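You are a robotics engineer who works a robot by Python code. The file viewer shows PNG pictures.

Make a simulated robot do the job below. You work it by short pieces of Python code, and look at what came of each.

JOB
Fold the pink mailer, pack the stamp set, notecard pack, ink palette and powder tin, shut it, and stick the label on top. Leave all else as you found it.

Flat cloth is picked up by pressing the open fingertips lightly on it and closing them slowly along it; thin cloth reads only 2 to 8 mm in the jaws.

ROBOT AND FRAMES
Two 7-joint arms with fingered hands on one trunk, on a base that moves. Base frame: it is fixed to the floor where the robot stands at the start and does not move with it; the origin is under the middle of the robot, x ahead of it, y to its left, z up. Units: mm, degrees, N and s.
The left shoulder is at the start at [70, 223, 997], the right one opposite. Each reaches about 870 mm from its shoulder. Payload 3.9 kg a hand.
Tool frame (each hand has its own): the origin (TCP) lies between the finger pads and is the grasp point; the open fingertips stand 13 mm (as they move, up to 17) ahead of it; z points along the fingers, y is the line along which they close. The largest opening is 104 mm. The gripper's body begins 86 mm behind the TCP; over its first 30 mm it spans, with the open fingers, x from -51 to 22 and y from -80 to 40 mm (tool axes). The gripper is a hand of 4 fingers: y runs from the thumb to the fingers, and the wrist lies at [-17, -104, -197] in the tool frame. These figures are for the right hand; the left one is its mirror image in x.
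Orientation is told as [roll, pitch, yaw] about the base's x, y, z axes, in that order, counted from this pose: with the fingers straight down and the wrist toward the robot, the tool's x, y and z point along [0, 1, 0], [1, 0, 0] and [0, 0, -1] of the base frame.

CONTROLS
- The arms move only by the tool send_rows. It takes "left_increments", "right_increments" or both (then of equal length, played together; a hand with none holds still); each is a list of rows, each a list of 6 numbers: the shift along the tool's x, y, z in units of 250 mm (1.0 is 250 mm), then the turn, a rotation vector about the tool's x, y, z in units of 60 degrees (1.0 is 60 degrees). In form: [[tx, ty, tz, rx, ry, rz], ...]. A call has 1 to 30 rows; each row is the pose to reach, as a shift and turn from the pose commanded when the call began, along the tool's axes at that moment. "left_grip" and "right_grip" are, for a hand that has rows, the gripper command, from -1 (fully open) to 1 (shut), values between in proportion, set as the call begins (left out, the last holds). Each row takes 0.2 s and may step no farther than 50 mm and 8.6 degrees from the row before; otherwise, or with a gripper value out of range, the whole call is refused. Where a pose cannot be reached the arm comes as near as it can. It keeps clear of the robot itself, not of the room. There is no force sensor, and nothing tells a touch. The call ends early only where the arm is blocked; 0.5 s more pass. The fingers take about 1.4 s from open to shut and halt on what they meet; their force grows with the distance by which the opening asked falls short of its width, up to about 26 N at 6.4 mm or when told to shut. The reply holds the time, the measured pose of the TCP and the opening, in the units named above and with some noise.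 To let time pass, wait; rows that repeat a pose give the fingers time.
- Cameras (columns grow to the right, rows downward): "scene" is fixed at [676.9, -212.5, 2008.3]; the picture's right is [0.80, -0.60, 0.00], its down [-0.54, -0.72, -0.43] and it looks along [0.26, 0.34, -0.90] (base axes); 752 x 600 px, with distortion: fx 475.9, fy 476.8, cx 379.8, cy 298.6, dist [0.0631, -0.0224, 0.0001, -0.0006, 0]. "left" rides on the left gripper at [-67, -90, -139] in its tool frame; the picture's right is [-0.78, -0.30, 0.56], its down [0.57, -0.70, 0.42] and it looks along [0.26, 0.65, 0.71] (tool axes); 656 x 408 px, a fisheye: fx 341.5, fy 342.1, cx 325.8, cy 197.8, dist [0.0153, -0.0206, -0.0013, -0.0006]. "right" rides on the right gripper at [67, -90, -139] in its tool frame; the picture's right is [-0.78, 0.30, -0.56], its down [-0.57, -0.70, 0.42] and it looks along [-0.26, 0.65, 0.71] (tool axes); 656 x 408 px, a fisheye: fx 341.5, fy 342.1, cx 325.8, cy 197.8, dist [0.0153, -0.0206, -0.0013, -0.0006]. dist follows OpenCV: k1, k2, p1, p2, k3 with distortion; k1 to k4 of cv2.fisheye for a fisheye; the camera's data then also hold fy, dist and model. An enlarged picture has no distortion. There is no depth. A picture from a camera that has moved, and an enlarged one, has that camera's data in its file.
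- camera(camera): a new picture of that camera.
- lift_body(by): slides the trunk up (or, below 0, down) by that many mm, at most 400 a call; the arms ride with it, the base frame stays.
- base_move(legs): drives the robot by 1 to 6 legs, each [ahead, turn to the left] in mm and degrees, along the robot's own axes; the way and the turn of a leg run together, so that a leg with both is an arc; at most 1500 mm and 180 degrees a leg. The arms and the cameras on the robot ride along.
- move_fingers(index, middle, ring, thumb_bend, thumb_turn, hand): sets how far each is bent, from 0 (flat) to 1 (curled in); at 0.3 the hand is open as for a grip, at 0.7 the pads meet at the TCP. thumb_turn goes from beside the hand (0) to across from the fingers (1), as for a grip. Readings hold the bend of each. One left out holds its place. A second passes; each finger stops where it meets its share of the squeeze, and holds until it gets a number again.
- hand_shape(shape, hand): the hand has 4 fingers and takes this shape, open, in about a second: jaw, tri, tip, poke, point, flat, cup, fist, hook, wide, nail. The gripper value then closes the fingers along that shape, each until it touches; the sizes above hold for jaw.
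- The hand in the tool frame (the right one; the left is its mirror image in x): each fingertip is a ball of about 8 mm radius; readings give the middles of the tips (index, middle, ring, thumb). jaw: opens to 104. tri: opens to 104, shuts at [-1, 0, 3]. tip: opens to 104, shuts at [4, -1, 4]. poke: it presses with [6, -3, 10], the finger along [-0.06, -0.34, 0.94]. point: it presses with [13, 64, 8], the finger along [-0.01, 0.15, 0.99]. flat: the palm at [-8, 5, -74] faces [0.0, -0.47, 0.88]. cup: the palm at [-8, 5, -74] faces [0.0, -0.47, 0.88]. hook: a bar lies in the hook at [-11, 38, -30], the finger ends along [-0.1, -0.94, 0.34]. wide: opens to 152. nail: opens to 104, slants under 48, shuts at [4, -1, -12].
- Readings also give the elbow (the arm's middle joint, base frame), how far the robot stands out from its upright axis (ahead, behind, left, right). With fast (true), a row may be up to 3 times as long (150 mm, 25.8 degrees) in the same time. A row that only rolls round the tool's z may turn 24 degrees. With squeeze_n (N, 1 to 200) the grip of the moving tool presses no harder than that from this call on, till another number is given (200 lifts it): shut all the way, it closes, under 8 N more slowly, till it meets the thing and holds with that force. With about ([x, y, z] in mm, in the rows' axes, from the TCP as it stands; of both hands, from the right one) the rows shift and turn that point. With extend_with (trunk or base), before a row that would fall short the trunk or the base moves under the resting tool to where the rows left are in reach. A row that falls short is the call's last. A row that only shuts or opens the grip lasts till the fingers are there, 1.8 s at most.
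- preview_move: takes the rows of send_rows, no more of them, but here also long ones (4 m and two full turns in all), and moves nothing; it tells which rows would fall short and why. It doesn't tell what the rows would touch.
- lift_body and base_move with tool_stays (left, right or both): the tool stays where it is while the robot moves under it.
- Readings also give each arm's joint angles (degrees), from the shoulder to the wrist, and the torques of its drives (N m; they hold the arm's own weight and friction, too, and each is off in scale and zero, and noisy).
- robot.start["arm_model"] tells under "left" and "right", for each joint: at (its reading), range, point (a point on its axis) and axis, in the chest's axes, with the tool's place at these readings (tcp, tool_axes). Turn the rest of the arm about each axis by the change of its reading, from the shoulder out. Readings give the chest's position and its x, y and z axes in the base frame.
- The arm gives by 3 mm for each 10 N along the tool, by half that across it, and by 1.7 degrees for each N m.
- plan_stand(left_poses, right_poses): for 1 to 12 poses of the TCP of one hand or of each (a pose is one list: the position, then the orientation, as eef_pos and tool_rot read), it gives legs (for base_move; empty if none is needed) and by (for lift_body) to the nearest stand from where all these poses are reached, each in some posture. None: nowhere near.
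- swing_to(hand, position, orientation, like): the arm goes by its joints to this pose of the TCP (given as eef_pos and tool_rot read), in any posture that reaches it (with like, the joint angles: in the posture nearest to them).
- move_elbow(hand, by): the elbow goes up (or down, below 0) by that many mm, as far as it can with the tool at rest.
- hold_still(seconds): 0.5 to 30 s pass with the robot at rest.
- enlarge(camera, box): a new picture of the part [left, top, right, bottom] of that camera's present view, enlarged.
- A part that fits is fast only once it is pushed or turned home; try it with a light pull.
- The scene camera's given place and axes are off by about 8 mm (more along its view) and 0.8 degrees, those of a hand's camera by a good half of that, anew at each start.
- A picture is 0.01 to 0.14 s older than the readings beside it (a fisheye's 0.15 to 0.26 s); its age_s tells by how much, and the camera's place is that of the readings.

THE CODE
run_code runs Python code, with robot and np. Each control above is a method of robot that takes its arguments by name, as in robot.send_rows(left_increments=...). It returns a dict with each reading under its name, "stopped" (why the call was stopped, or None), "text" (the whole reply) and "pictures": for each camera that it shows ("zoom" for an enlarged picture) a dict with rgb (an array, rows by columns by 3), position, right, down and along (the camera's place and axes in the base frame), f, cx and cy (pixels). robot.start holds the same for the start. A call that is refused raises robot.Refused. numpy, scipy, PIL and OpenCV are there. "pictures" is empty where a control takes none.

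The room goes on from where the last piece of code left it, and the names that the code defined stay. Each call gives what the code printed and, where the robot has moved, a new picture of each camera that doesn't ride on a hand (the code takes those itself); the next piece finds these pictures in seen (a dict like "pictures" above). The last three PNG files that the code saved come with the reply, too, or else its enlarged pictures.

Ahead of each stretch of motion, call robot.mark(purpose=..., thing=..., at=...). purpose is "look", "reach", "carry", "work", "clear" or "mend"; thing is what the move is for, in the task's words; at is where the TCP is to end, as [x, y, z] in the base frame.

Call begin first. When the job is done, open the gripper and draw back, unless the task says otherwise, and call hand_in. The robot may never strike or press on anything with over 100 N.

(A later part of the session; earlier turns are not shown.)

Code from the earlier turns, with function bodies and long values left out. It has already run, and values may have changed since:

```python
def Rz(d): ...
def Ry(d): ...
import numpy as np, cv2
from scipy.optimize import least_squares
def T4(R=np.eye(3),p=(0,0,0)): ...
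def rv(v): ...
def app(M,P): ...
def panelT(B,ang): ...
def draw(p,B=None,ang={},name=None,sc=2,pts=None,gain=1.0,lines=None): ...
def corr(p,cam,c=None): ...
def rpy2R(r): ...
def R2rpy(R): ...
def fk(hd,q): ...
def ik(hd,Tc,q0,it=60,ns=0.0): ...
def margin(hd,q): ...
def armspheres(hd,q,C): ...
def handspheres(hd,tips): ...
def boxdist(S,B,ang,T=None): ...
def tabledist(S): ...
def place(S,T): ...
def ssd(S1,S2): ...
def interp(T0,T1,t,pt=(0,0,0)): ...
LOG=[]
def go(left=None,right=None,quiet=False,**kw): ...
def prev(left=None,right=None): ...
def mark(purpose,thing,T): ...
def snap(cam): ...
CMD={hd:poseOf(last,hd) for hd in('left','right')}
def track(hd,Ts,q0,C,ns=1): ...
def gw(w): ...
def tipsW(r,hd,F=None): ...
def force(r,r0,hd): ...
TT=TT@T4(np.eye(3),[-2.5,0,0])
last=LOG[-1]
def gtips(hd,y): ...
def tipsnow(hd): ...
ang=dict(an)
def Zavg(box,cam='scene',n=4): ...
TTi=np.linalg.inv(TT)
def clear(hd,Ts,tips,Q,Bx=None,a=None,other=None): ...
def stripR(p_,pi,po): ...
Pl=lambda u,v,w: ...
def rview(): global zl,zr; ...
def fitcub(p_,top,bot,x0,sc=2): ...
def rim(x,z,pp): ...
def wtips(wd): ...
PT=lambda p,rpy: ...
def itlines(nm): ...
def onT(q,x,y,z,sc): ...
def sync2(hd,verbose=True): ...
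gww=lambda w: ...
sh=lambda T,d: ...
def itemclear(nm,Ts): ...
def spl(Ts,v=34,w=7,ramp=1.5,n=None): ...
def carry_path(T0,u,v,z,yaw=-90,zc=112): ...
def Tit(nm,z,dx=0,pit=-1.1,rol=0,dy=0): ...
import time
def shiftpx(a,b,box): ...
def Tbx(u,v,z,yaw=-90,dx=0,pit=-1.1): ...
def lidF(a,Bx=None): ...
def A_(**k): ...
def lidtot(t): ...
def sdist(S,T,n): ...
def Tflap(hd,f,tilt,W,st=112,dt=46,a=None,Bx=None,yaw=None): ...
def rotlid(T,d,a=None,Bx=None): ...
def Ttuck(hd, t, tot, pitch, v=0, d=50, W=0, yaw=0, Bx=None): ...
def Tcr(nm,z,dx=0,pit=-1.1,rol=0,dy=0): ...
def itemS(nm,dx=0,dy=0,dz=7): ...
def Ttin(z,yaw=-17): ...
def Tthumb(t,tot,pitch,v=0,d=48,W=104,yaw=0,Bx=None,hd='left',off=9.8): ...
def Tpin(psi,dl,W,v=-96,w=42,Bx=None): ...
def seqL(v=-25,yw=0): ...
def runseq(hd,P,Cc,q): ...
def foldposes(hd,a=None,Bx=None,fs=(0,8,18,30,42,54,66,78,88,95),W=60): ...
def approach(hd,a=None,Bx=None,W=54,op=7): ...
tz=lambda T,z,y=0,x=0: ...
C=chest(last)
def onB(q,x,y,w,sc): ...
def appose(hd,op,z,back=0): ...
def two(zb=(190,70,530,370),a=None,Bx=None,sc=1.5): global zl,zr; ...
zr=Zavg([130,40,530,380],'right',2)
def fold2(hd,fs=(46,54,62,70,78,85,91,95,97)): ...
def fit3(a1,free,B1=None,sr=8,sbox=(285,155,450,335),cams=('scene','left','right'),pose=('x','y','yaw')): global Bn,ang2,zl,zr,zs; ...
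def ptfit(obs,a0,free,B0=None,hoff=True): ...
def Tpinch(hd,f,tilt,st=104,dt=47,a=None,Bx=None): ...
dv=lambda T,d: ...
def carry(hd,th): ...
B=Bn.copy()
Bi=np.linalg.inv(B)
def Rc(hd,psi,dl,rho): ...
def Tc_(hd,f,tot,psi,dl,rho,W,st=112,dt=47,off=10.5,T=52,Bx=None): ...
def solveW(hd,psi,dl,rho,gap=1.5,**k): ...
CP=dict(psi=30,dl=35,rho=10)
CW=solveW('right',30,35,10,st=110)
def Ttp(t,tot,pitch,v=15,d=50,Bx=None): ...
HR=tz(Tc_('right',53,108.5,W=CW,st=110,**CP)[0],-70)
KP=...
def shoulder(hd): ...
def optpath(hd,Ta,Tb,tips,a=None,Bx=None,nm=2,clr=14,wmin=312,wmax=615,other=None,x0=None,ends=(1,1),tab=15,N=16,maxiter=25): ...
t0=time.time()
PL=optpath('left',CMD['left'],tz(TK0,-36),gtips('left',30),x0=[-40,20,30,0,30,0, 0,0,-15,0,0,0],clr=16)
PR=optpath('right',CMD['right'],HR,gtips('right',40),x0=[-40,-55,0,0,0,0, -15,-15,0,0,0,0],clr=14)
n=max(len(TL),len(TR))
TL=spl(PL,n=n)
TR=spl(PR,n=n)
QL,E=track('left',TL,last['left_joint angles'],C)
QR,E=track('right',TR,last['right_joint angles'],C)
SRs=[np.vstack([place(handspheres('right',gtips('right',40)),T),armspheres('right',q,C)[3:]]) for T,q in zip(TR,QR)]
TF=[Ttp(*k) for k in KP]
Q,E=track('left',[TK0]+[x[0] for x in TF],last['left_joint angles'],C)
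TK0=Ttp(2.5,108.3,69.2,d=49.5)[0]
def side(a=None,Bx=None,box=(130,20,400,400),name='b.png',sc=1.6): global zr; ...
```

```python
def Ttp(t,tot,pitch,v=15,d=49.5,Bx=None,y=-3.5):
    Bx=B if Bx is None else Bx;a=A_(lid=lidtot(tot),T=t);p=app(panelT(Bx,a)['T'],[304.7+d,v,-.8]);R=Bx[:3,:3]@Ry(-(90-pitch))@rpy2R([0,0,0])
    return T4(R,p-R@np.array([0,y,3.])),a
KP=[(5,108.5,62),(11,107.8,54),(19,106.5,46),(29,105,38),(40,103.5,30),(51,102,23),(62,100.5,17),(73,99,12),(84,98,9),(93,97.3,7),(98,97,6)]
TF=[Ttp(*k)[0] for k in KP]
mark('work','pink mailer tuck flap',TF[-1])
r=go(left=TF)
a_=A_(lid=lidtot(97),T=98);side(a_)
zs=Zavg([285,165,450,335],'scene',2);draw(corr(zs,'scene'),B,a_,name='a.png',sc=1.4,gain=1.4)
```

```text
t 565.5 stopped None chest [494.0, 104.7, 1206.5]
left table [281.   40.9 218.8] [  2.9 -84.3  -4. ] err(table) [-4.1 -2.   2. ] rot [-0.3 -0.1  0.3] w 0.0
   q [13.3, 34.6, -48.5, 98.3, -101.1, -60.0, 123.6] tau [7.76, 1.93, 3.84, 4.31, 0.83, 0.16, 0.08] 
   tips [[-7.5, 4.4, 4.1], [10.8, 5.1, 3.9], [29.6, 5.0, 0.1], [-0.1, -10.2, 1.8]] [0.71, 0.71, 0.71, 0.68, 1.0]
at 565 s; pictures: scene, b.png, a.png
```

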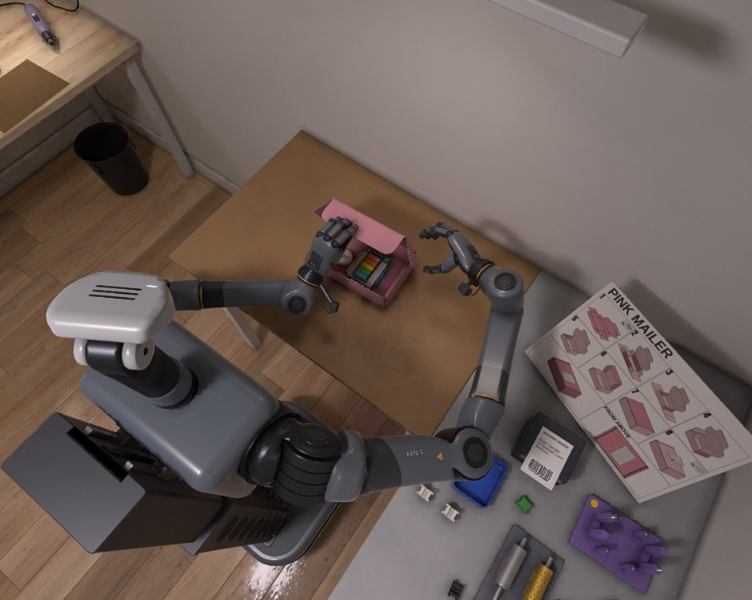

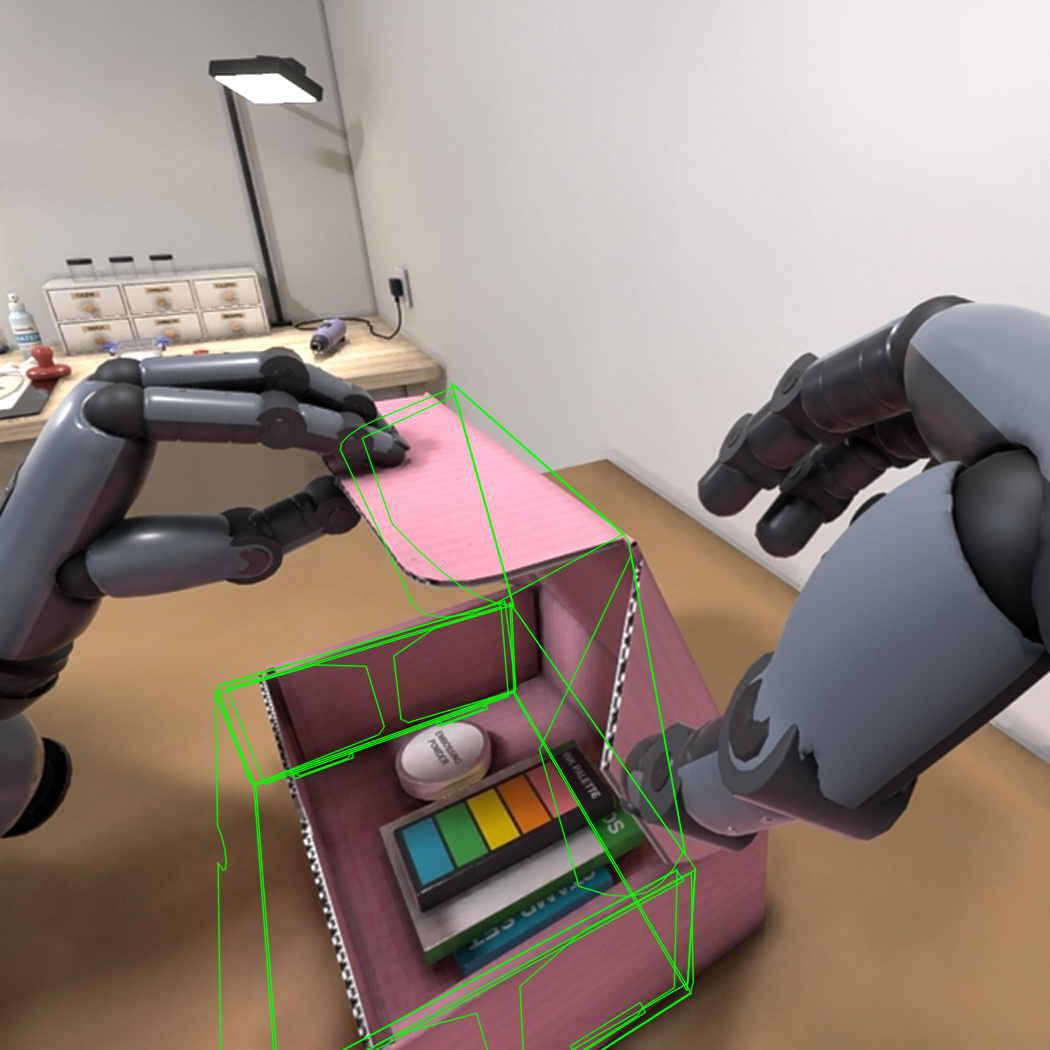

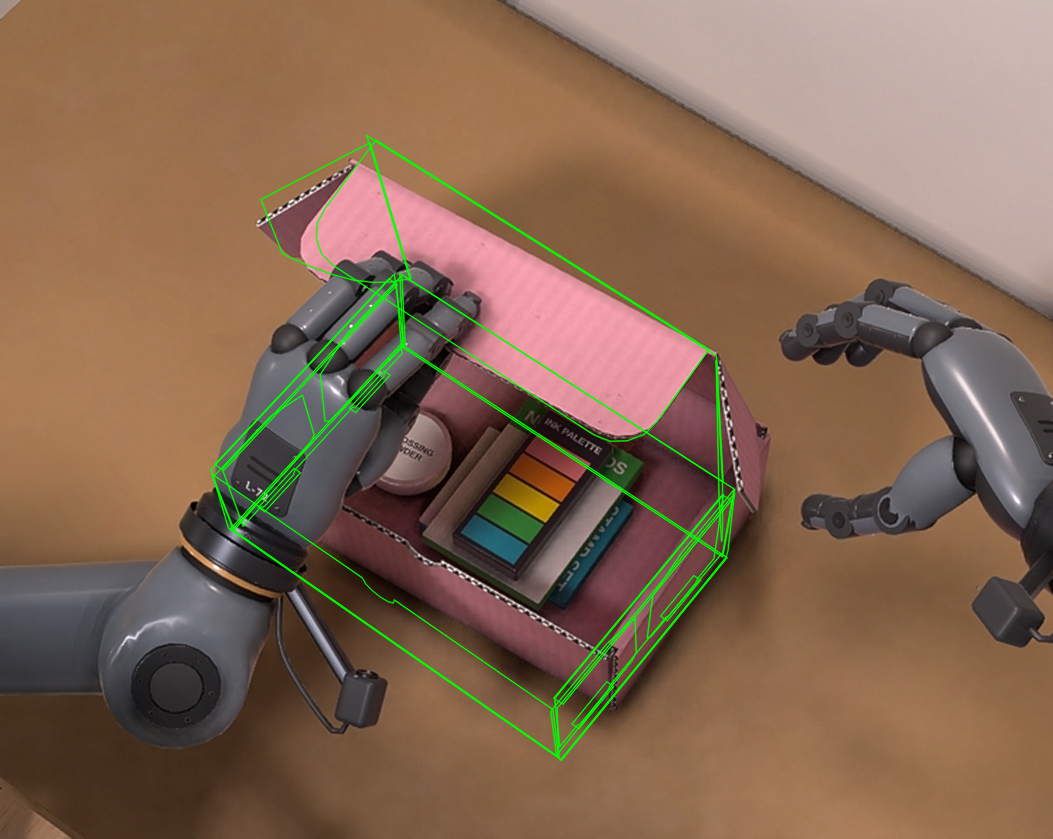

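```python
obs=[(zr,'right',1.6,[('lid',(304.7,-109.7),(635,541)),('lid',(304.7,109.7),(428,394)),('T',(371,-82.5),(425,580)),('fR',(276,-172.7),(606,768)),('fR',(218.5,-172.7),(672,868)),('F',(-151,117.5),(267,673)),('base',(78.5,-120),(766,915))]),
(zs,'scene',1.4,[('lid',(304.7,109.7),(352,161)),('lid',(304.7,-109.7),(716,354)),('fL',(276,172.7),(258,222)),('fL',(218.5,172.7),(283,255)),('fR',(276,-172.7),(742,512)),('B',(151,-117.5),(764,432)),('F',(-151,-117.5),(613,652)),('F',(-78.5,-117.5),(613,708)),('T',(371,-82.5),(612,440))])]
Bn,ang2=ptfit(obs,A_(lid=28,T=80),['lid','T','fL','fR','F','B'],B0=B@T4(Rz(4),[42,0,0]))
Bn,ang2=ptfit(obs,A_(lid=28,T=80),['lid','T','fL','fR'],B0=B@T4(Rz(4),[42,0,0]))
draw(corr(zs,'scene'),Bn,ang2,name='a.png',sc=1.4,gain=1.4);draw(corr(zr,'right'),Bn,ang2,name='b.png',sc=1.6,gain=1.4)
Tt=panelT(Bn,ang2)['T'];print(app(np.linalg.inv(Tt),tipsW(last,'left')).round(1)-[304.7,0,0]);print(force(r,LOG[-2],'left'))
```

```text
(array([310.2,  28.8,   1.7]), array([0. , 0. , 3.7])) {'lid': 15.5, 'T': 73.2, 'fL': 50.9, 'fR': 50.8, 'F': 84.6, 'B': 94.0} res [0.9, 1.6, -0.5, 0.0, -4.7, 0.8, 1.0, -0.2, -1.4, -0.8, 0.4, 1.2, -0.0, 2.3, -0.6, -1.4, 0.3, -0.8, -0.6, -0.2, 1.6, -0.0, 0.5, -6.3, 0.2, -0.1, -0.2, -0.2, 1.3, -3.1, -3.3, -3.1]
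(array([307.1,  29.1,   1.7]), array([0. , 0. , 3.9])) {'lid': 25.9, 'T': 69.3, 'fL': 51.2, 'fR': 54.1} res [1.9, 3.0, 0.3, 2.1, -3.3, 0.7, 0.7, 0.7, -0.2, -2.7, -0.4, 1.1, -3.0, 3.3, -0.6, -1.0, 0.4, -0.9, 0.2, 0.2, 3.0, -0.8, -0.7, -6.5, 1.7, -3.1, -0.2, -0.4, 0.5, -2.2, -3.1, -3.5]
[[ 47.4   5.6  -8.8]
 [ 45.9  23.9  -9.5]
 [ 48.1  42.9 -10. ]
 [ 50.8  13.4   5.4]]
[ 3.4 -6.8  7.5]
at 565 s; pictures: a.png, b.png
```

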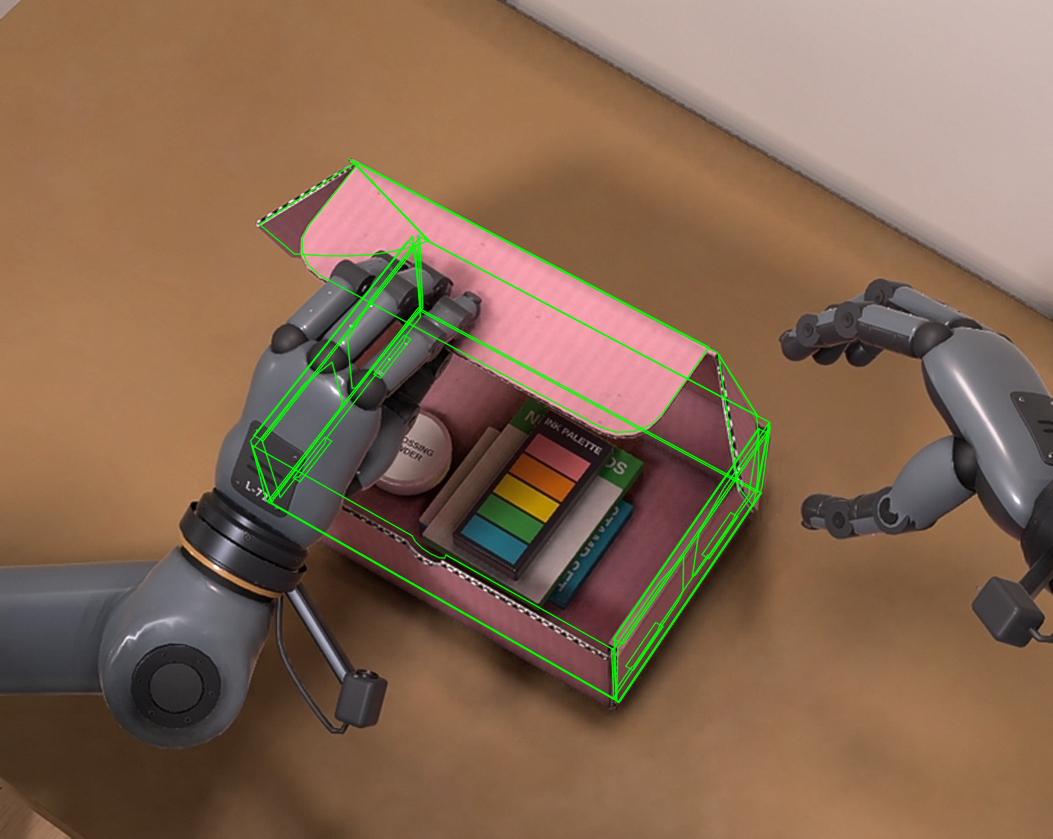

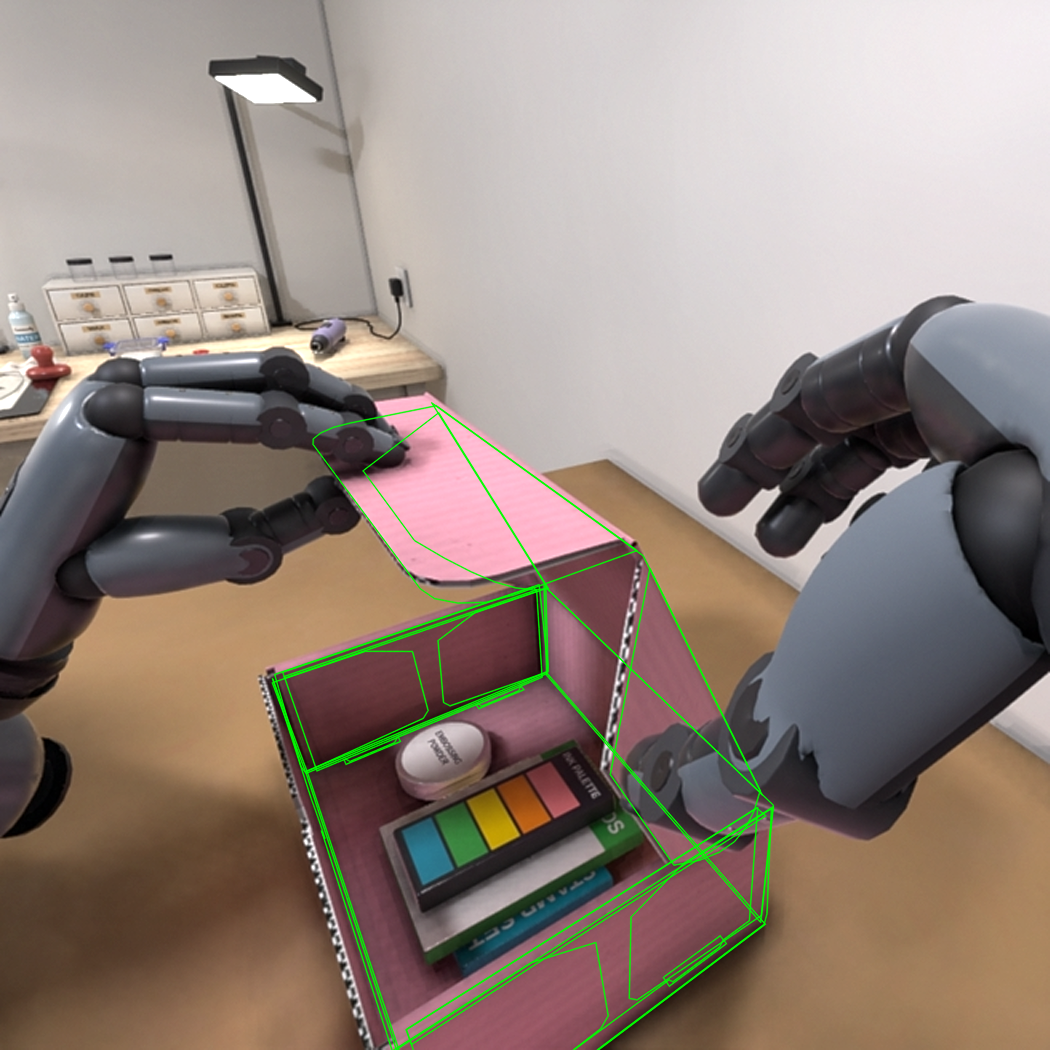

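```python
B=TT@T4(Rz(3.8),[308.5,29,1.7]);Bi=np.linalg.inv(B);ang.update(lid=lidtot(110.5),T=72,fL=52,fR=53)
pc=np.array([0,-3,3.]);T0=CMD['left'];p0=app(T0,pc)
def pinchpt(t,tot,Bx): return app(panelT(Bx,A_(lid=lidtot(tot),T=t))['T'],[304.7+48.5,13.5,-.8])
off=p0-pinchpt(72,110.5,B);print('offset',(TT[:3,:3].T@off).round(1))
def st_(t,tot,dp,da,dy,k):
    Bx=TT@T4(Rz(3.8+dy),[308.5+da,29+da*.06,1.7]);R=Rz(dy)@rv(B[:3,1]*dp)@T0[:3,:3]
    return T4(R,pinchpt(t,tot,Bx)+off*k-R@pc)
K=[(66,110.5,4,0,0,.8),(56,111,10,0,0,.5),(47,112,16,-3,-.2,.3),(43,113.5,18,-14,-1,.3),(43,114,18,-30,-2.2,.3),(43,114,18,-46,-3.3,.3),(43,114,18,-56,-3.8,.3),(42,111,20,-58,-3.8,.3)]
Ts=[st_(*k) for k in K];print(np.round([app(TTi,T[:3,3]) for T in Ts]).tolist(),R2rpy(TT[:3,:3].T@Ts[-1][:3,:3]).round(1))
Q,E=track('left',Ts,last['left_joint angles'],C);print(Q[-1].round(),E.max());prev(left=Ts)
mark('mend','pink mailer',Ts[-1])
r=go(left=Ts)
B1=TT@T4(Rz(0),[251,25.5,1.7]);a_=A_(lid=lidtot(111),T=42);side(a_,B1,box=(60,20,400,400))
zs=Zavg([275,175,440,345],'scene',2);draw(corr(zs,'scene'),B1,a_,name='a.png',sc=1.4,gain=1.4)
```

```text
offset [-1.2  1.6 -1.6]
[[286.0, 43.0, 222.0], [286.0, 42.0, 231.0], [283.0, 42.0, 237.0], [270.0, 41.0, 237.0], [253.0, 41.0, 236.0], [237.0, 40.0, 236.0], [227.0, 40.0, 236.0], [234.0, 40.0, 242.0]] [ -3.7 -64.   -1.1]
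[  1.  35. -44. 123. -73. -48.  92.] 5.013453490133387e-05
every row is in reach
t 567.5 stopped None chest [496.1, 104.0, 1207.8]
left table [232.4  38.1 243.7] [ -3.2 -63.9  -1.8] err(table) [-1.6 -1.6  1.4] rot [ 0.1 -0.1  0.3] w 0.0
   q [1.5, 35.0, -44.3, 123.0, -72.9, -48.2, 91.6] tau [6.71, 0.72, 3.5, 7.18, -0.43, -0.13, 0.2] 
   tips [[-7.1, 4.3, 4.1], [10.8, 4.8, 2.4], [30.3, 3.7, -0.3], [-0.3, -9.7, 3.2]] [0.71, 0.71, 0.71, 0.68, 1.0]
at 567 s; pictures: scene, b.png, a.png
```

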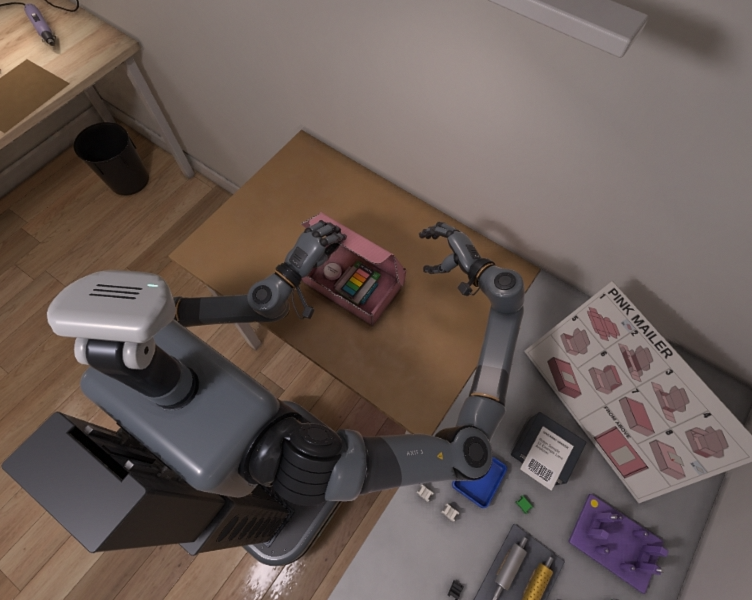

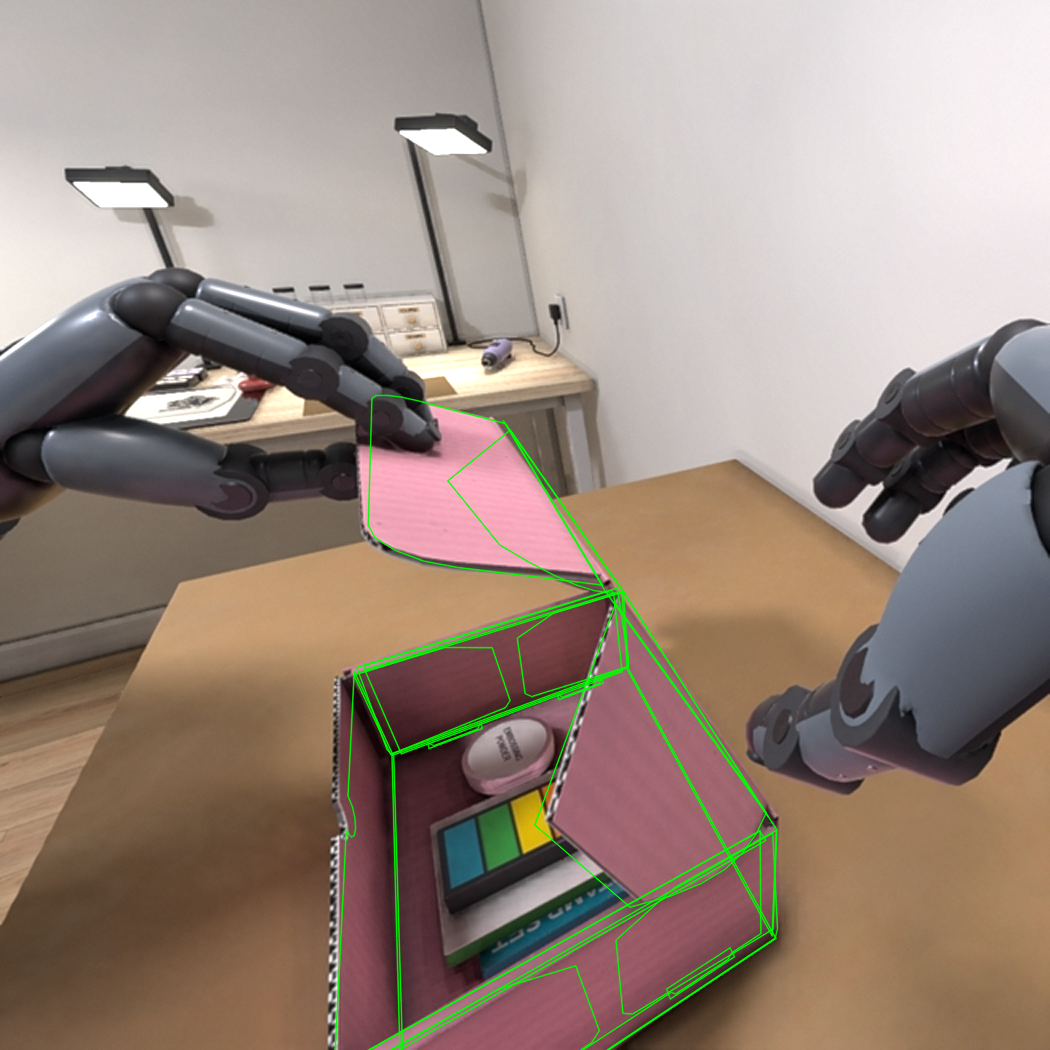

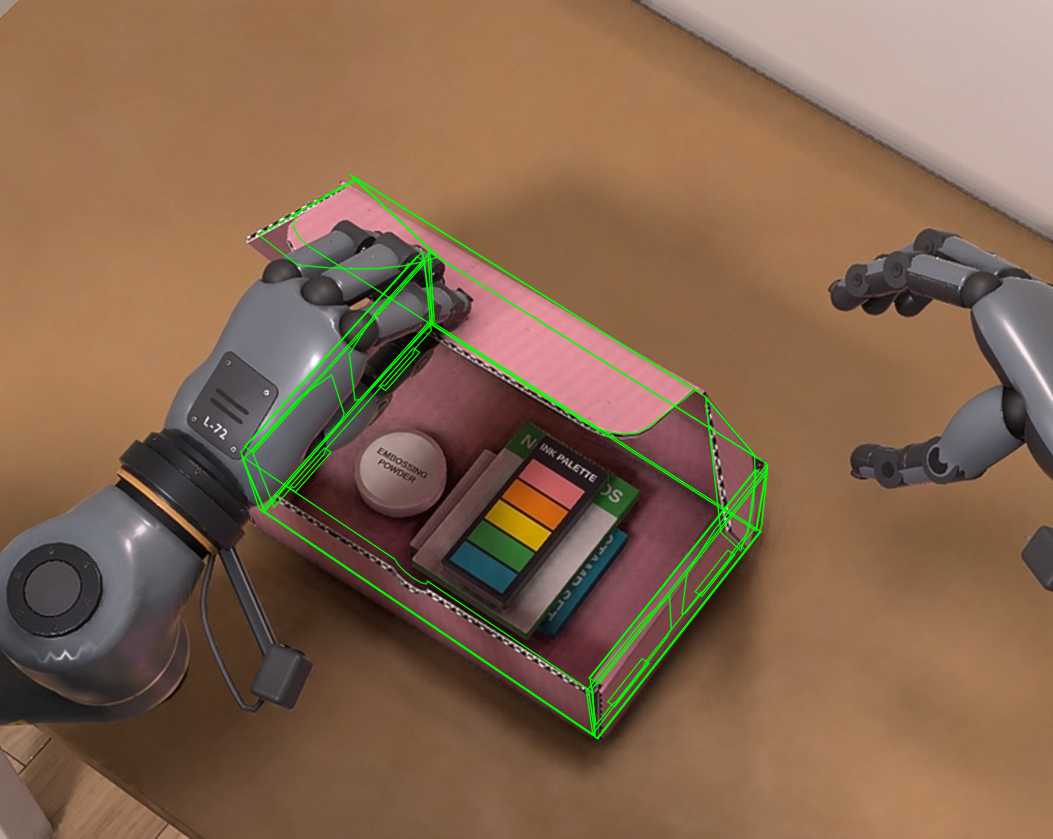

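```python
B=TT@T4(Rz(1.3),[249,26,1.7]);Bi=np.linalg.inv(B);ang.update(lid=lidtot(109.5),T=39,fL=48,fR=48)
HC={hd:tz(Tc_(hd,48,109.5,W=CW,st=110,T=39,**CP)[0],-42) for hd in('left','right')}
T0=CMD['left'];T1=tz(T0,-34,3)
PL=optpath('left',T1,HC['left'],gtips('left',40),x0=[-45,45,10,0,20,0, -5,-10,0,0,0,0],clr=15,maxiter=15)
TL=[T0,T0,tz(T0,-3,1)]+spl([tz(T0,-3,1),tz(T0,-20,2)]+PL,v=34,w=7.4);n=len(TL)
TR=[CMD['right']]*(n-7)+spl([CMD['right'],HC['right']],n=7)
print(n,np.round([app(Bi,T[:3,3]) for T in TL[::2]]).tolist())
QL,E=track('left',TL,last['left_joint angles'],C);print(np.round(QL[::3]).astype(int).tolist(),QL[-1].round(),E.max(0));QR,E=track('right',TR,last['right_joint angles'],C);print(QR[-1].round(),E.max(0))
SRs=[np.vstack([place(handspheres('right',gtips('right',40)),T),armspheres('right',q,C)[3:]]) for T,q in zip(TR,QR)]
clear('left',TL[3:],gtips('left',40),QL[3:],other=SRs[3:]);clear('right',TR,gtips('right',40),QR);prev(left=TL,right=TR)
```

```text
left cost 0.37 [ -8.  14.   2.   2. -18.   3.  34. -16. -17.   1. -52.   3.]
22 [[-15.0, 14.0, 241.0], [-17.0, 14.0, 243.0], [-38.0, 20.0, 255.0], [-5.0, 31.0, 239.0], [13.0, 61.0, 230.0], [7.0, 83.0, 233.0], [-1.0, 102.0, 237.0], [-9.0, 120.0, 241.0], [-12.0, 137.0, 243.0], [-1.0, 153.0, 239.0], [49.0, 157.0, 215.0]]
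[[1, 35, -44, 123, -73, -48, 92], [0, 35, -44, 125, -73, -49, 91], [4, 46, -41, 114, -98, -46, 133], [9, 69, -39, 114, -98, -34, 163], [3, 81, -24, 120, -90, -10, 172], [-2, 65, -4, 112, -72, 33, 158], [14, 67, -13, 95, -59, 55, 157], [28, 51, -19, 68, -52, 71, 135]] [ 28.  51. -19.  68. -52.  71. 135.] 14.996254744406148
[ 37.  52. -39.  75. -45.  54. 136.] 9.798645961145801e-08
left box 15 ('T', 4, 19) table 96 clutter 442 other 170 jm 0
right box 36 ('fR', 21, 3) table 188 clutter 193 other 999 jm 34
left hand would fall short: row 12, 13, 14, 15, 16, 17, 18, 19, 20, 21, 22 (row 12: joint 7 at its end (1 is at the shoulder); short by 4.0 mm and 2.0 degrees; another posture of the arm reaches the last pose; with extend_with the robot looks for a place from which the rows are in reach)
at 567 s; pictures: scene
```

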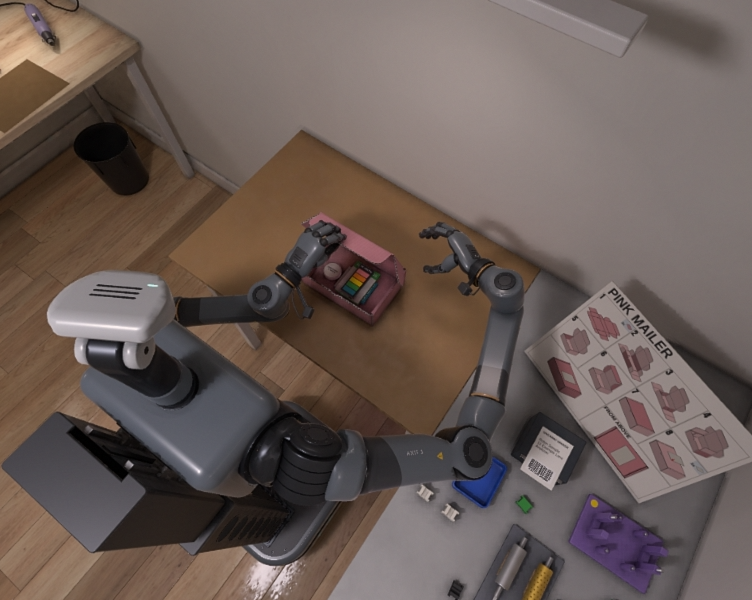

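```python
def PB(p,pitch,yaw=0): return T4(B[:3,:3]@Rz(yaw)@Ry(-(90-pitch))@rpy2R([0,0,0]),app(B,p))
def evalp(hd,Ts,tips,other=None,show_=3,a=None):
    Q,E=track(hd,Ts,last[hd+'_joint angles'],C);print(hd,len(Ts),np.round(Q[::show_]).astype(int).tolist(),Q[-1].round(),'E',E.max().round(2),'dq',np.abs(np.diff(Q,axis=0)).max().round())
    clear(hd,Ts,tips,Q,a=a,other=other);return Q
m1=PB([-42,52,272],46,-6);Rm=PB([0,0,0],66,-12);m2=T4(interp(Rm,HC['left'],.42)[:3,:3],app(B,[-12,128,268]))
TL=[T0,T0]+spl([T0,tz(T0,-24,3),m1,m2,HC['left']],v=34,w=7.6,ramp=2);n=len(TL)
TR=[CMD['right']]*(n-7)+spl([CMD['right'],HC['right']],n=7)
print(np.round([app(Bi,T[:3,3]) for T in TL[::2]]).tolist())
QL=evalp('left',TL[2:],gtips('left',40));prev(left=TL,right=TR)
```

```text
[[-15.0, 14.0, 241.0], [-21.0, 14.0, 245.0], [-41.0, 31.0, 267.0], [-42.0, 58.0, 272.0], [-34.0, 89.0, 271.0], [-22.0, 115.0, 270.0], [-4.0, 135.0, 265.0], [24.0, 149.0, 242.0], [53.0, 156.0, 216.0]]
left 16 [[1, 35, -44, 124, -73, -49, 91], [1, 36, -41, 141, -41, -60, 61], [0, -23, -14, 144, -9, -81, -15], [23, -15, 18, 135, 25, -106, -15], [31, -3, 33, 112, 54, -110, -16], [36, 7, 34, 88, 68, -108, -21]] [  36.    7.   34.   88.   68. -108.  -21.] E 3.67 dq 52.0
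left box 27 ('T', 0, 0) table 123 clutter 441 other 999 jm 0
left hand would fall short: row 8, 9, 10, 11, 12, 13, 14, 15, 16, 17, 18 (row 8: joint 4 at its end (1 is at the shoulder); short by 13.0 mm and 6.0 degrees; another posture of the arm reaches the last pose; with extend_with the robot looks for a place from which the rows are in reach)
at 567 s; pictures: scene
```

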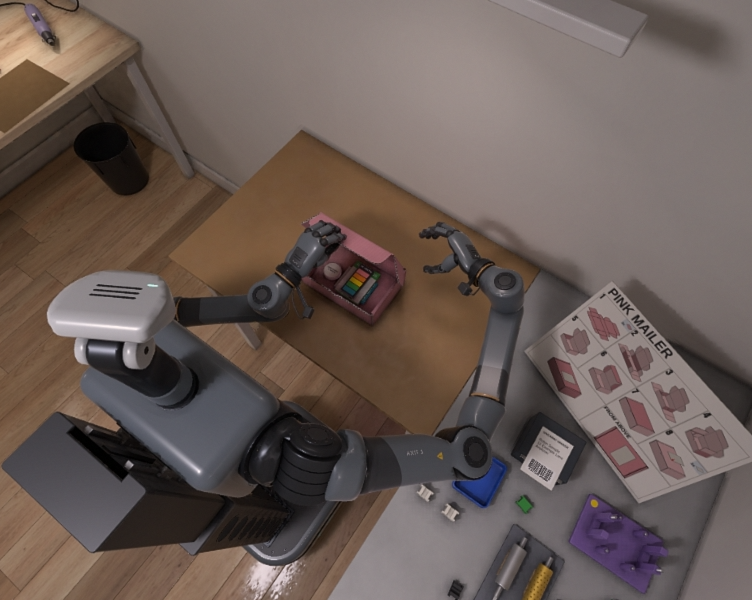

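```python
def jpath(hd,q0,q1,tips,a=None,Bx=None,clr=15,other=None,x0=None,N=15,maxiter=20,mm=8,tab=15,wl=.02):
    a=ang if a is None else a;Bx=B if Bx is None else Bx;HS=handspheres(hd,tips);PT_=panelT(Bx,a);q0=np.array(q0,float);q1=np.array(q1,float)
    F=lambda q:C@fk(hd,q)[0]
    def Qs(x,ts): return np.array([q0+(q1-q0)*t+np.sin(np.pi*t)*x[:7]+np.sin(2*np.pi*t)*x[7:] for t in ts])
    def dmin(q):
        T=F(q);S=np.vstack([place(HS,T),armspheres(hd,q,C)[3:]]);D=boxdist(S,Bx,a,PT_);return min(D[n].min() for n in D),S,T
    c0,c1=dmin(q0)[0],dmin(q1)[0];ts=np.linspace(0,1,N)
    def res(x):
        o=list(x*.02);P=[]
        for t,q in zip(ts,Qs(x,ts)):
            d,S,T=dmin(q);P.append(T[:3,3]);need=min(clr,c0+t*clr*5,c1+(1-t)*clr*5)
            o+=[max(0,need-d),max(0,min(mm,margin(hd,q0),margin(hd,q1))-margin(hd,q)),max(0,tab-tabledist(S).min()),0 if other is None else max(0,25-ssd(S,other))]
        return np.r_[o,np.diff(P,axis=0).ravel()*wl*3]
    s=least_squares(res,np.zeros(14) if x0 is None else x0,x_scale=8,max_nfev=maxiter);print(hd,'cost',round(s.cost,1),s.x.round())
    return [F(q) for q in Qs(s.x,np.linspace(0,1,25))]
T1=tz(T0,-25,3);qa=track('left',[T0,T1],last['left_joint angles'],C)[0][-1]
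qb,e=ik('left',np.linalg.inv(C)@HC['left'],np.array([30,52,-25,80,120,-60,-44.]),ns=1);print(qa.round(),qb.round(),e)
PL=jpath('left',qa,qb,gtips('left',40))
TL=[T0,T0]+spl([T0]+PL,v=34,w=7.6,ramp=2);n=len(TL)
TR=[CMD['right']]*(n-7)+spl([CMD['right'],HC['right']],n=7)
print(np.round([app(Bi,T[:3,3]) for T in TL[::2]]).tolist())
QL=evalp('left',TL[2:],gtips('left',40));prev(left=TL,right=TR)
```

```text
[ -1.  36. -45. 128. -73. -50.  89.] [ 30.  60. -18.  86. 130. -64. -28.] 7.3403707815221745e-06
left cost 1801.2 [-0. -0. -0.  0.  0.  0. -0. -0. -0. -0.  0.  0.  0.  0.]
[[-15.0, 14.0, 241.0], [-21.0, 14.0, 245.0], [-14.0, 34.0, 225.0], [16.0, 65.0, 176.0], [39.0, 101.0, 126.0], [53.0, 140.0, 76.0], [56.0, 175.0, 38.0], [51.0, 193.0, 24.0], [46.0, 191.0, 43.0], [47.0, 178.0, 87.0], [52.0, 165.0, 147.0], [57.0, 158.0, 203.0]]
left 22 [[1, 35, -44, 124, -73, -49, 91], [1, 37, -42, 124, -56, -50, 78], [6, 42, -40, 119, -29, -53, 65], [14, 51, -40, 112, 5, -54, 51], [23, 60, -41, 105, 48, -50, 30], [28, 63, -35, 96, 90, -52, 0], [28, 60, -22, 89, 115, -62, -19], [28, 57, -14, 86, 125, -66, -26]] [ 28.  57. -14.  86. 125. -66. -26.] E 0.0 dq 15.0
left box -17 ('fL', 8, 39) table 11 clutter 442 other 999 jm 17
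every row is in reach
at 567 s; pictures: scene
```

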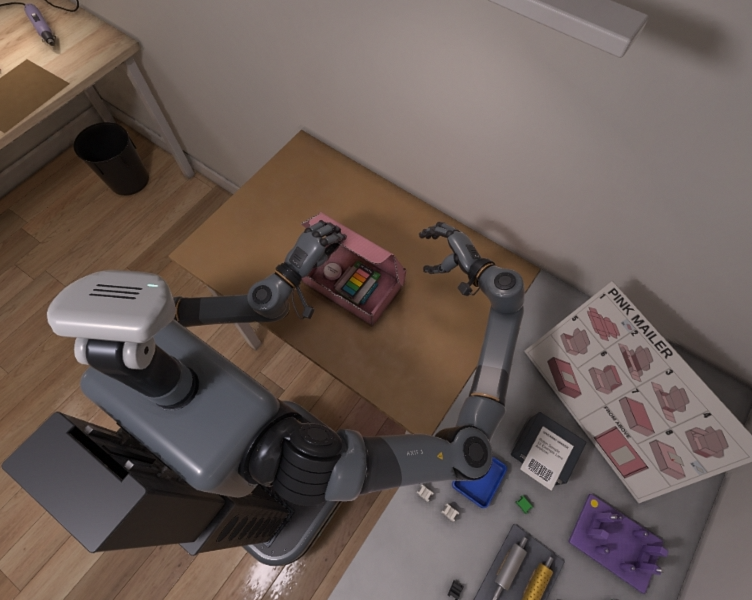

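```python
Sh=shoulder('left');wr=np.array([17,-104,-197.])
Rm=PB([0,0,0],76,-12)
m1=PB([-33,8,282],44,2);m2=PB([-8,30,300],70,0);m3=T4(interp(Rm,HC['left'],.42)[:3,:3],app(B,[22,112,286]))
TL=[T0,T0]+spl([T0,tz(T0,-20,4),m1,m2,m3,HC['left']],v=34,w=7.6,ramp=2);n=len(TL)
print([round(np.linalg.norm(app(T,wr)-Sh)) for T in TL])
TR=[CMD['right']]*(n-7)+spl([CMD['right'],HC['right']],n=7)
print(np.round([app(Bi,T[:3,3]) for T in TL[::2]]).tolist())
QL=evalp('left',TL[2:],gtips('left',40));prev(left=TL,right=TR)
```

```text
[312, 312, 304, 284, 275, 274, 276, 286, 303, 321, 324, 333, 349, 373, 403, 435, 470, 506, 534, 544]
[[-15.0, 14.0, 241.0], [-22.0, 15.0, 245.0], [-33.0, 11.0, 273.0], [-31.0, 9.0, 287.0], [-18.0, 19.0, 297.0], [2.0, 53.0, 298.0], [13.0, 89.0, 292.0], [26.0, 118.0, 283.0], [41.0, 141.0, 254.0], [55.0, 155.0, 217.0]]
left 18 [[1, 35, -44, 124, -73, -49, 91], [7, 20, -47, 133, -50, -71, 56], [22, 6, -35, 132, -25, -97, 32], [24, 2, -9, 132, 7, -100, 15], [28, 4, 15, 123, 41, -104, -1], [31, 9, 28, 99, 67, -105, -15]] [  33.   11.   29.   88.   74. -104.  -20.] E 0.0 dq 15.0
left box 22 ('T', 10, 3) table 118 clutter 442 other 999 jm 10
every row is in reach
at 567 s; pictures: scene
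```

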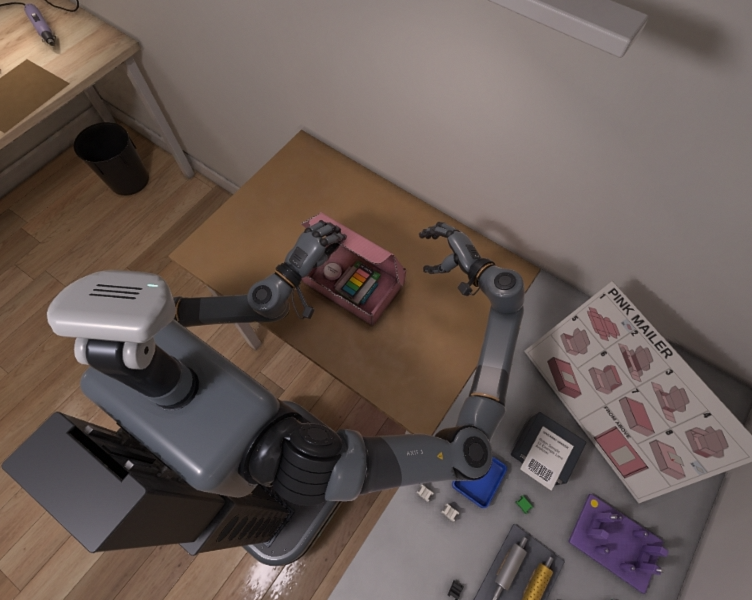

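```python
import inspect
zs=Zavg([270,140,470,340],'scene',2)
draw(corr(zs,'scene'),B,ang,name='a.png',sc=1.5,gain=1.3)
pr=snap('right');draw(corr(pr,'right'),B,ang,name='b.png',sc=1.6,gain=1.3,pts=tipsW(last,'right'))
pl=snap('left');draw(corr(pl,'left'),B,ang,name='c.png',sc=1.6,gain=1.3,pts=tipsW(last,'left'))
print(last['text'][:1500])
print([np.round(app(TTi,T[:3,3])).tolist() for T in TL])
print([np.round(app(TTi,T[:3,3])).tolist() for T in TR])
```

```text
t: 567.5
left_eef_pos: [972.4, 324.9, 1043.7]
left_tool_rot: [-3.2, -63.9, 15.1]
left_gripper_width: 0.0
left_shape: jaw
left_bend: [0.71, 0.71, 0.71, 0.68, 1.0]
left_fingertips: [[-7.1, 4.3, 4.1], [10.8, 4.8, 2.4], [30.3, 3.7, -0.3], [-0.3, -9.7, 3.2]]
left_joint angles: [1.5, 35.0, -44.3, 123.0, -72.9, -48.2, 91.6]
left_joint torques: [6.71, 0.72, 3.5, 7.18, -0.43, -0.13, 0.2]
left_elbow: [480.3, 489.9, 960.7]
right_eef_pos: [1120.8, 176.3, 1030.9]
right_tool_rot: [43.1, -22.9, 55.0]
right_gripper_width: 61.4
right_shape: jaw
right_bend: [0.46, 0.46, 0.46, 0.47, 0.99]
right_fingertips: [[10.1, 39.1, 3.8], [-11.0, 39.0, 4.6], [-33.5, 38.3, 0.3], [-0.4, -40.3, 2.9]]
right_joint angles: [40.2, 52.4, -38.9, 71.5, -43.6, 55.9, 138.3]
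right_joint torques: [20.41, 10.71, 12.18, 2.68, 1.32, -0.17, -0.07]
right_elbow: [866.2, -217.6, 1091.9]
left joints allow a turn about the tool's z of: [250.0, -70.0]
trunk travel left (down, up): [-660.0, 280.0]
robot x, y, heading: [494.1, 103.2, 17.3]
stands out: [701.0, 240.0, 448.0, 493.0]
chest position: [496.1, 104.0, 1207.8]
chest axes: [[0.9553, 0.2957, 0.0001], [-0.2957, 0.9553, 0.0002], [0.0, -0.0002, 1.0]]
[[234.0, 40.0, 242.0], [234.0, 40.0, 242.0], [227.0, 40.0, 247.0], [217.0, 40.0, 264.0], [216.0, 36.0, 274.0], [216.0, 34.0, 281.0], [217.0, 34.0, 288.0], [223.0, 38.0, 294.0], [230.0, 45.0, 299.0], [242.0, 59.0, 302.0], [250.0, 79.0, 300.0], [255.0, 98.0, 297.0], [260.0, 115.0, 294.0], [265.0, 131.0, 290.0], [272.0, 145.0, 284.0], [279.0, 157.0, 272.0], [287.0, 168.0, 256.0], [295.0, 177.0, 235.0], [301.0, 183.0, 219.0], [303.0, 184.0, 213.0]]
[[330.0, -147.0, 232.0], [330.0, -147.0, 232.0], [330.0, -147.0, 232.0], [330.0, -147.0, 232.0], [330.0, -147.0, 232.0], [330.0, -147.0, 232.0], [330.0, -147.0, 232.0], [330.0, -147.0, 232.0], [330.0, -147.0, 232.0], [330.0, -147.0, 232.0], [330.0, -147.0, 232.0], [330.0, -147.0, 232.0], [330.0, -147.0, 232.0], [329.0, -146.0, 230.0], [325.0, -143.0, 227.0], [322.0, -140.0, 224.0], [318.0, -137.0, 221.0], [315.0, -134.0, 218.0], [311.0, -131.0, 214.0], [310.0, -130.0, 213.0]]
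at 567 s; pictures: a.png, b.png, c.png
```

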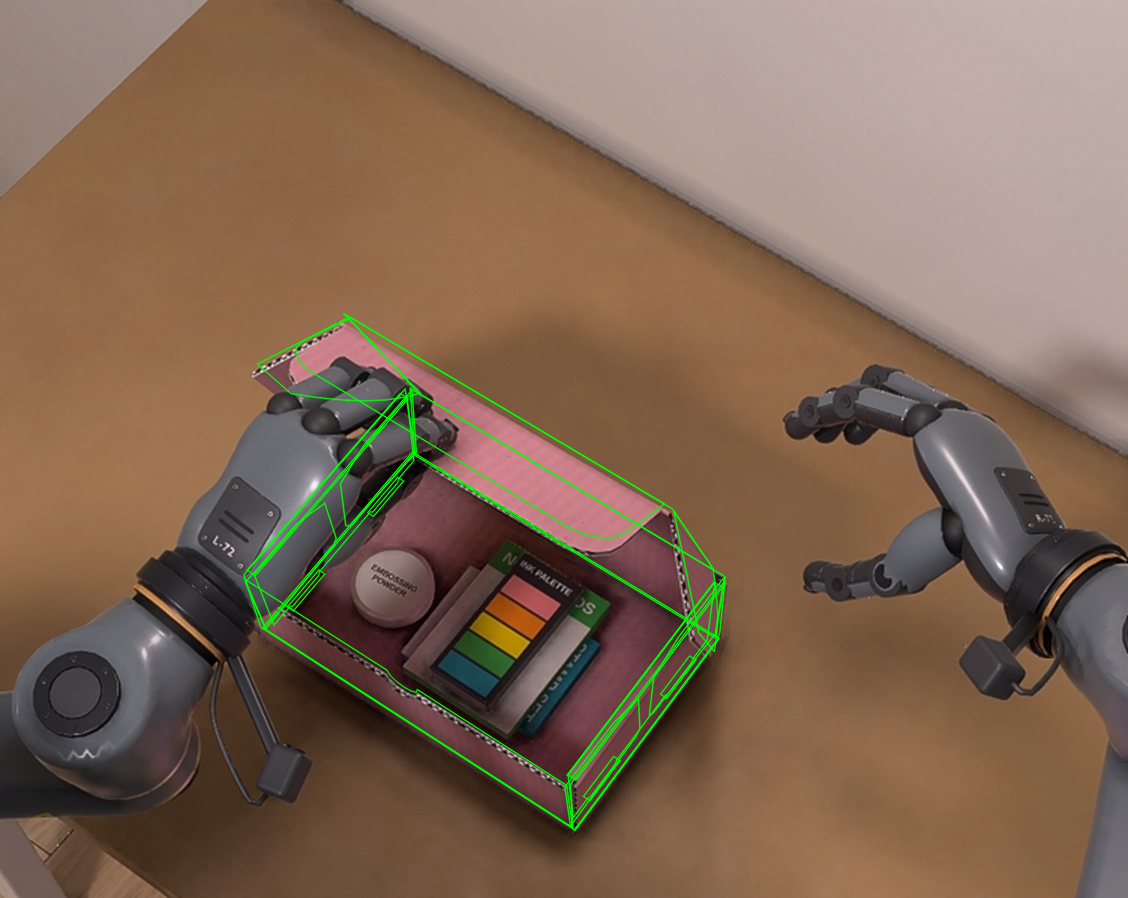

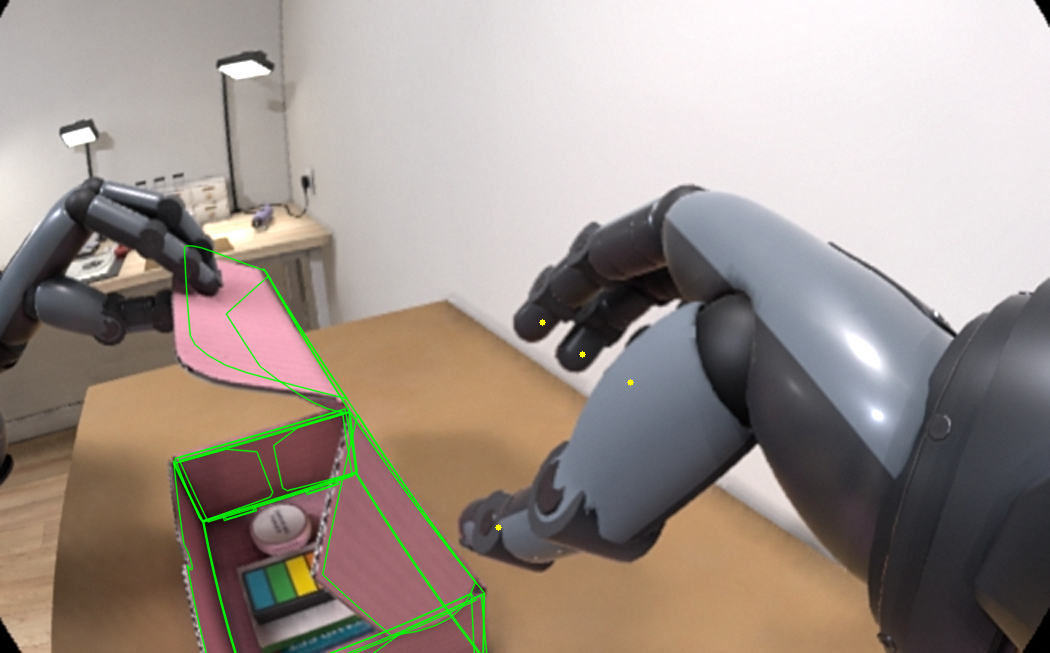

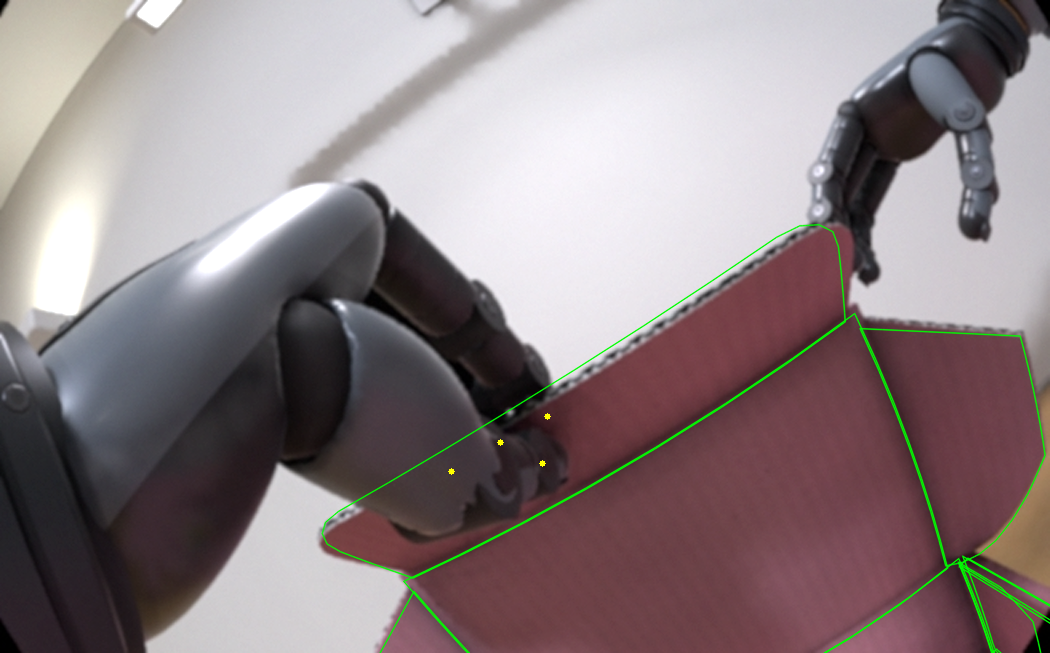

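```python
p=prev(left=TL,right=TR)
mark('reach','pink mailer lid flaps',TL[-1])
r=go(left=TL,right=TR,left_grip=gw(CW),squeeze_n=200)
print(last['left_joint angles'],last['right_joint angles'],last['left_gripper_width'],last['left_elbow'])
zs=Zavg([270,140,470,340],'scene',2)
draw(corr(zs,'scene'),B,ang,name='a.png',sc=1.5,gain=1.3)
pr=snap('right');draw(corr(pr,'right'),B,ang,name='b.png',sc=1.6,gain=1.3,pts=tipsW(last,'right'))
pl=snap('left');draw(corr(pl,'left'),B,ang,name='c.png',sc=1.6,gain=1.3,pts=tipsW(last,'left'))
```

```text
every row is in reach
t 573.3 stopped None chest [496.5, 104.3, 1207.6]
left table [304.  183.1 213.7] [-42.2 -23.8 -38.1] err(table) [ 1.2 -1.2  0.4] rot [ 0.1 -0.   0.2] w 62.6
   q [30.6, 16.4, 24.0, 88.3, 79.6, -99.5, -18.9] tau [14.32, 6.8, 1.0, 8.45, 0.6, 0.68, 0.09] 
   tips [[-10.2, 39.3, 3.8], [10.6, 38.7, 4.2], [33.2, 39.0, 0.0], [-0.4, -39.7, 3.3]] [0.46, 0.46, 0.46, 0.46, 0.99]
right table [ 309.6 -129.9  214.1] [ 42.  -23.6  40.8] err(table) [-0.3 -0.2  0.8] rot [ 0.2 -0.2 -0.1] w 61.4
   q [37.5, 52.1, -39.1, 75.6, -44.5, 54.3, 136.4] tau [19.26, 10.42, 12.73, 2.93, 1.25, -0.16, 0.07] 
   tips [[10.1, 39.1, 3.8], [-11.0, 39.0, 4.6], [-33.5, 38.3, 0.3], [-0.4, -40.3, 2.9]] [0.46, 0.46, 0.46, 0.47, 0.99]
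[30.6, 16.4, 24.0, 88.3, 79.6, -99.5, -18.9] [37.5, 52.1, -39.1, 75.6, -44.5, 54.3, 136.4] 62.6 [647.2, 464.6, 985.5]
at 573 s; pictures: scene, a.png, b.png, c.png
```

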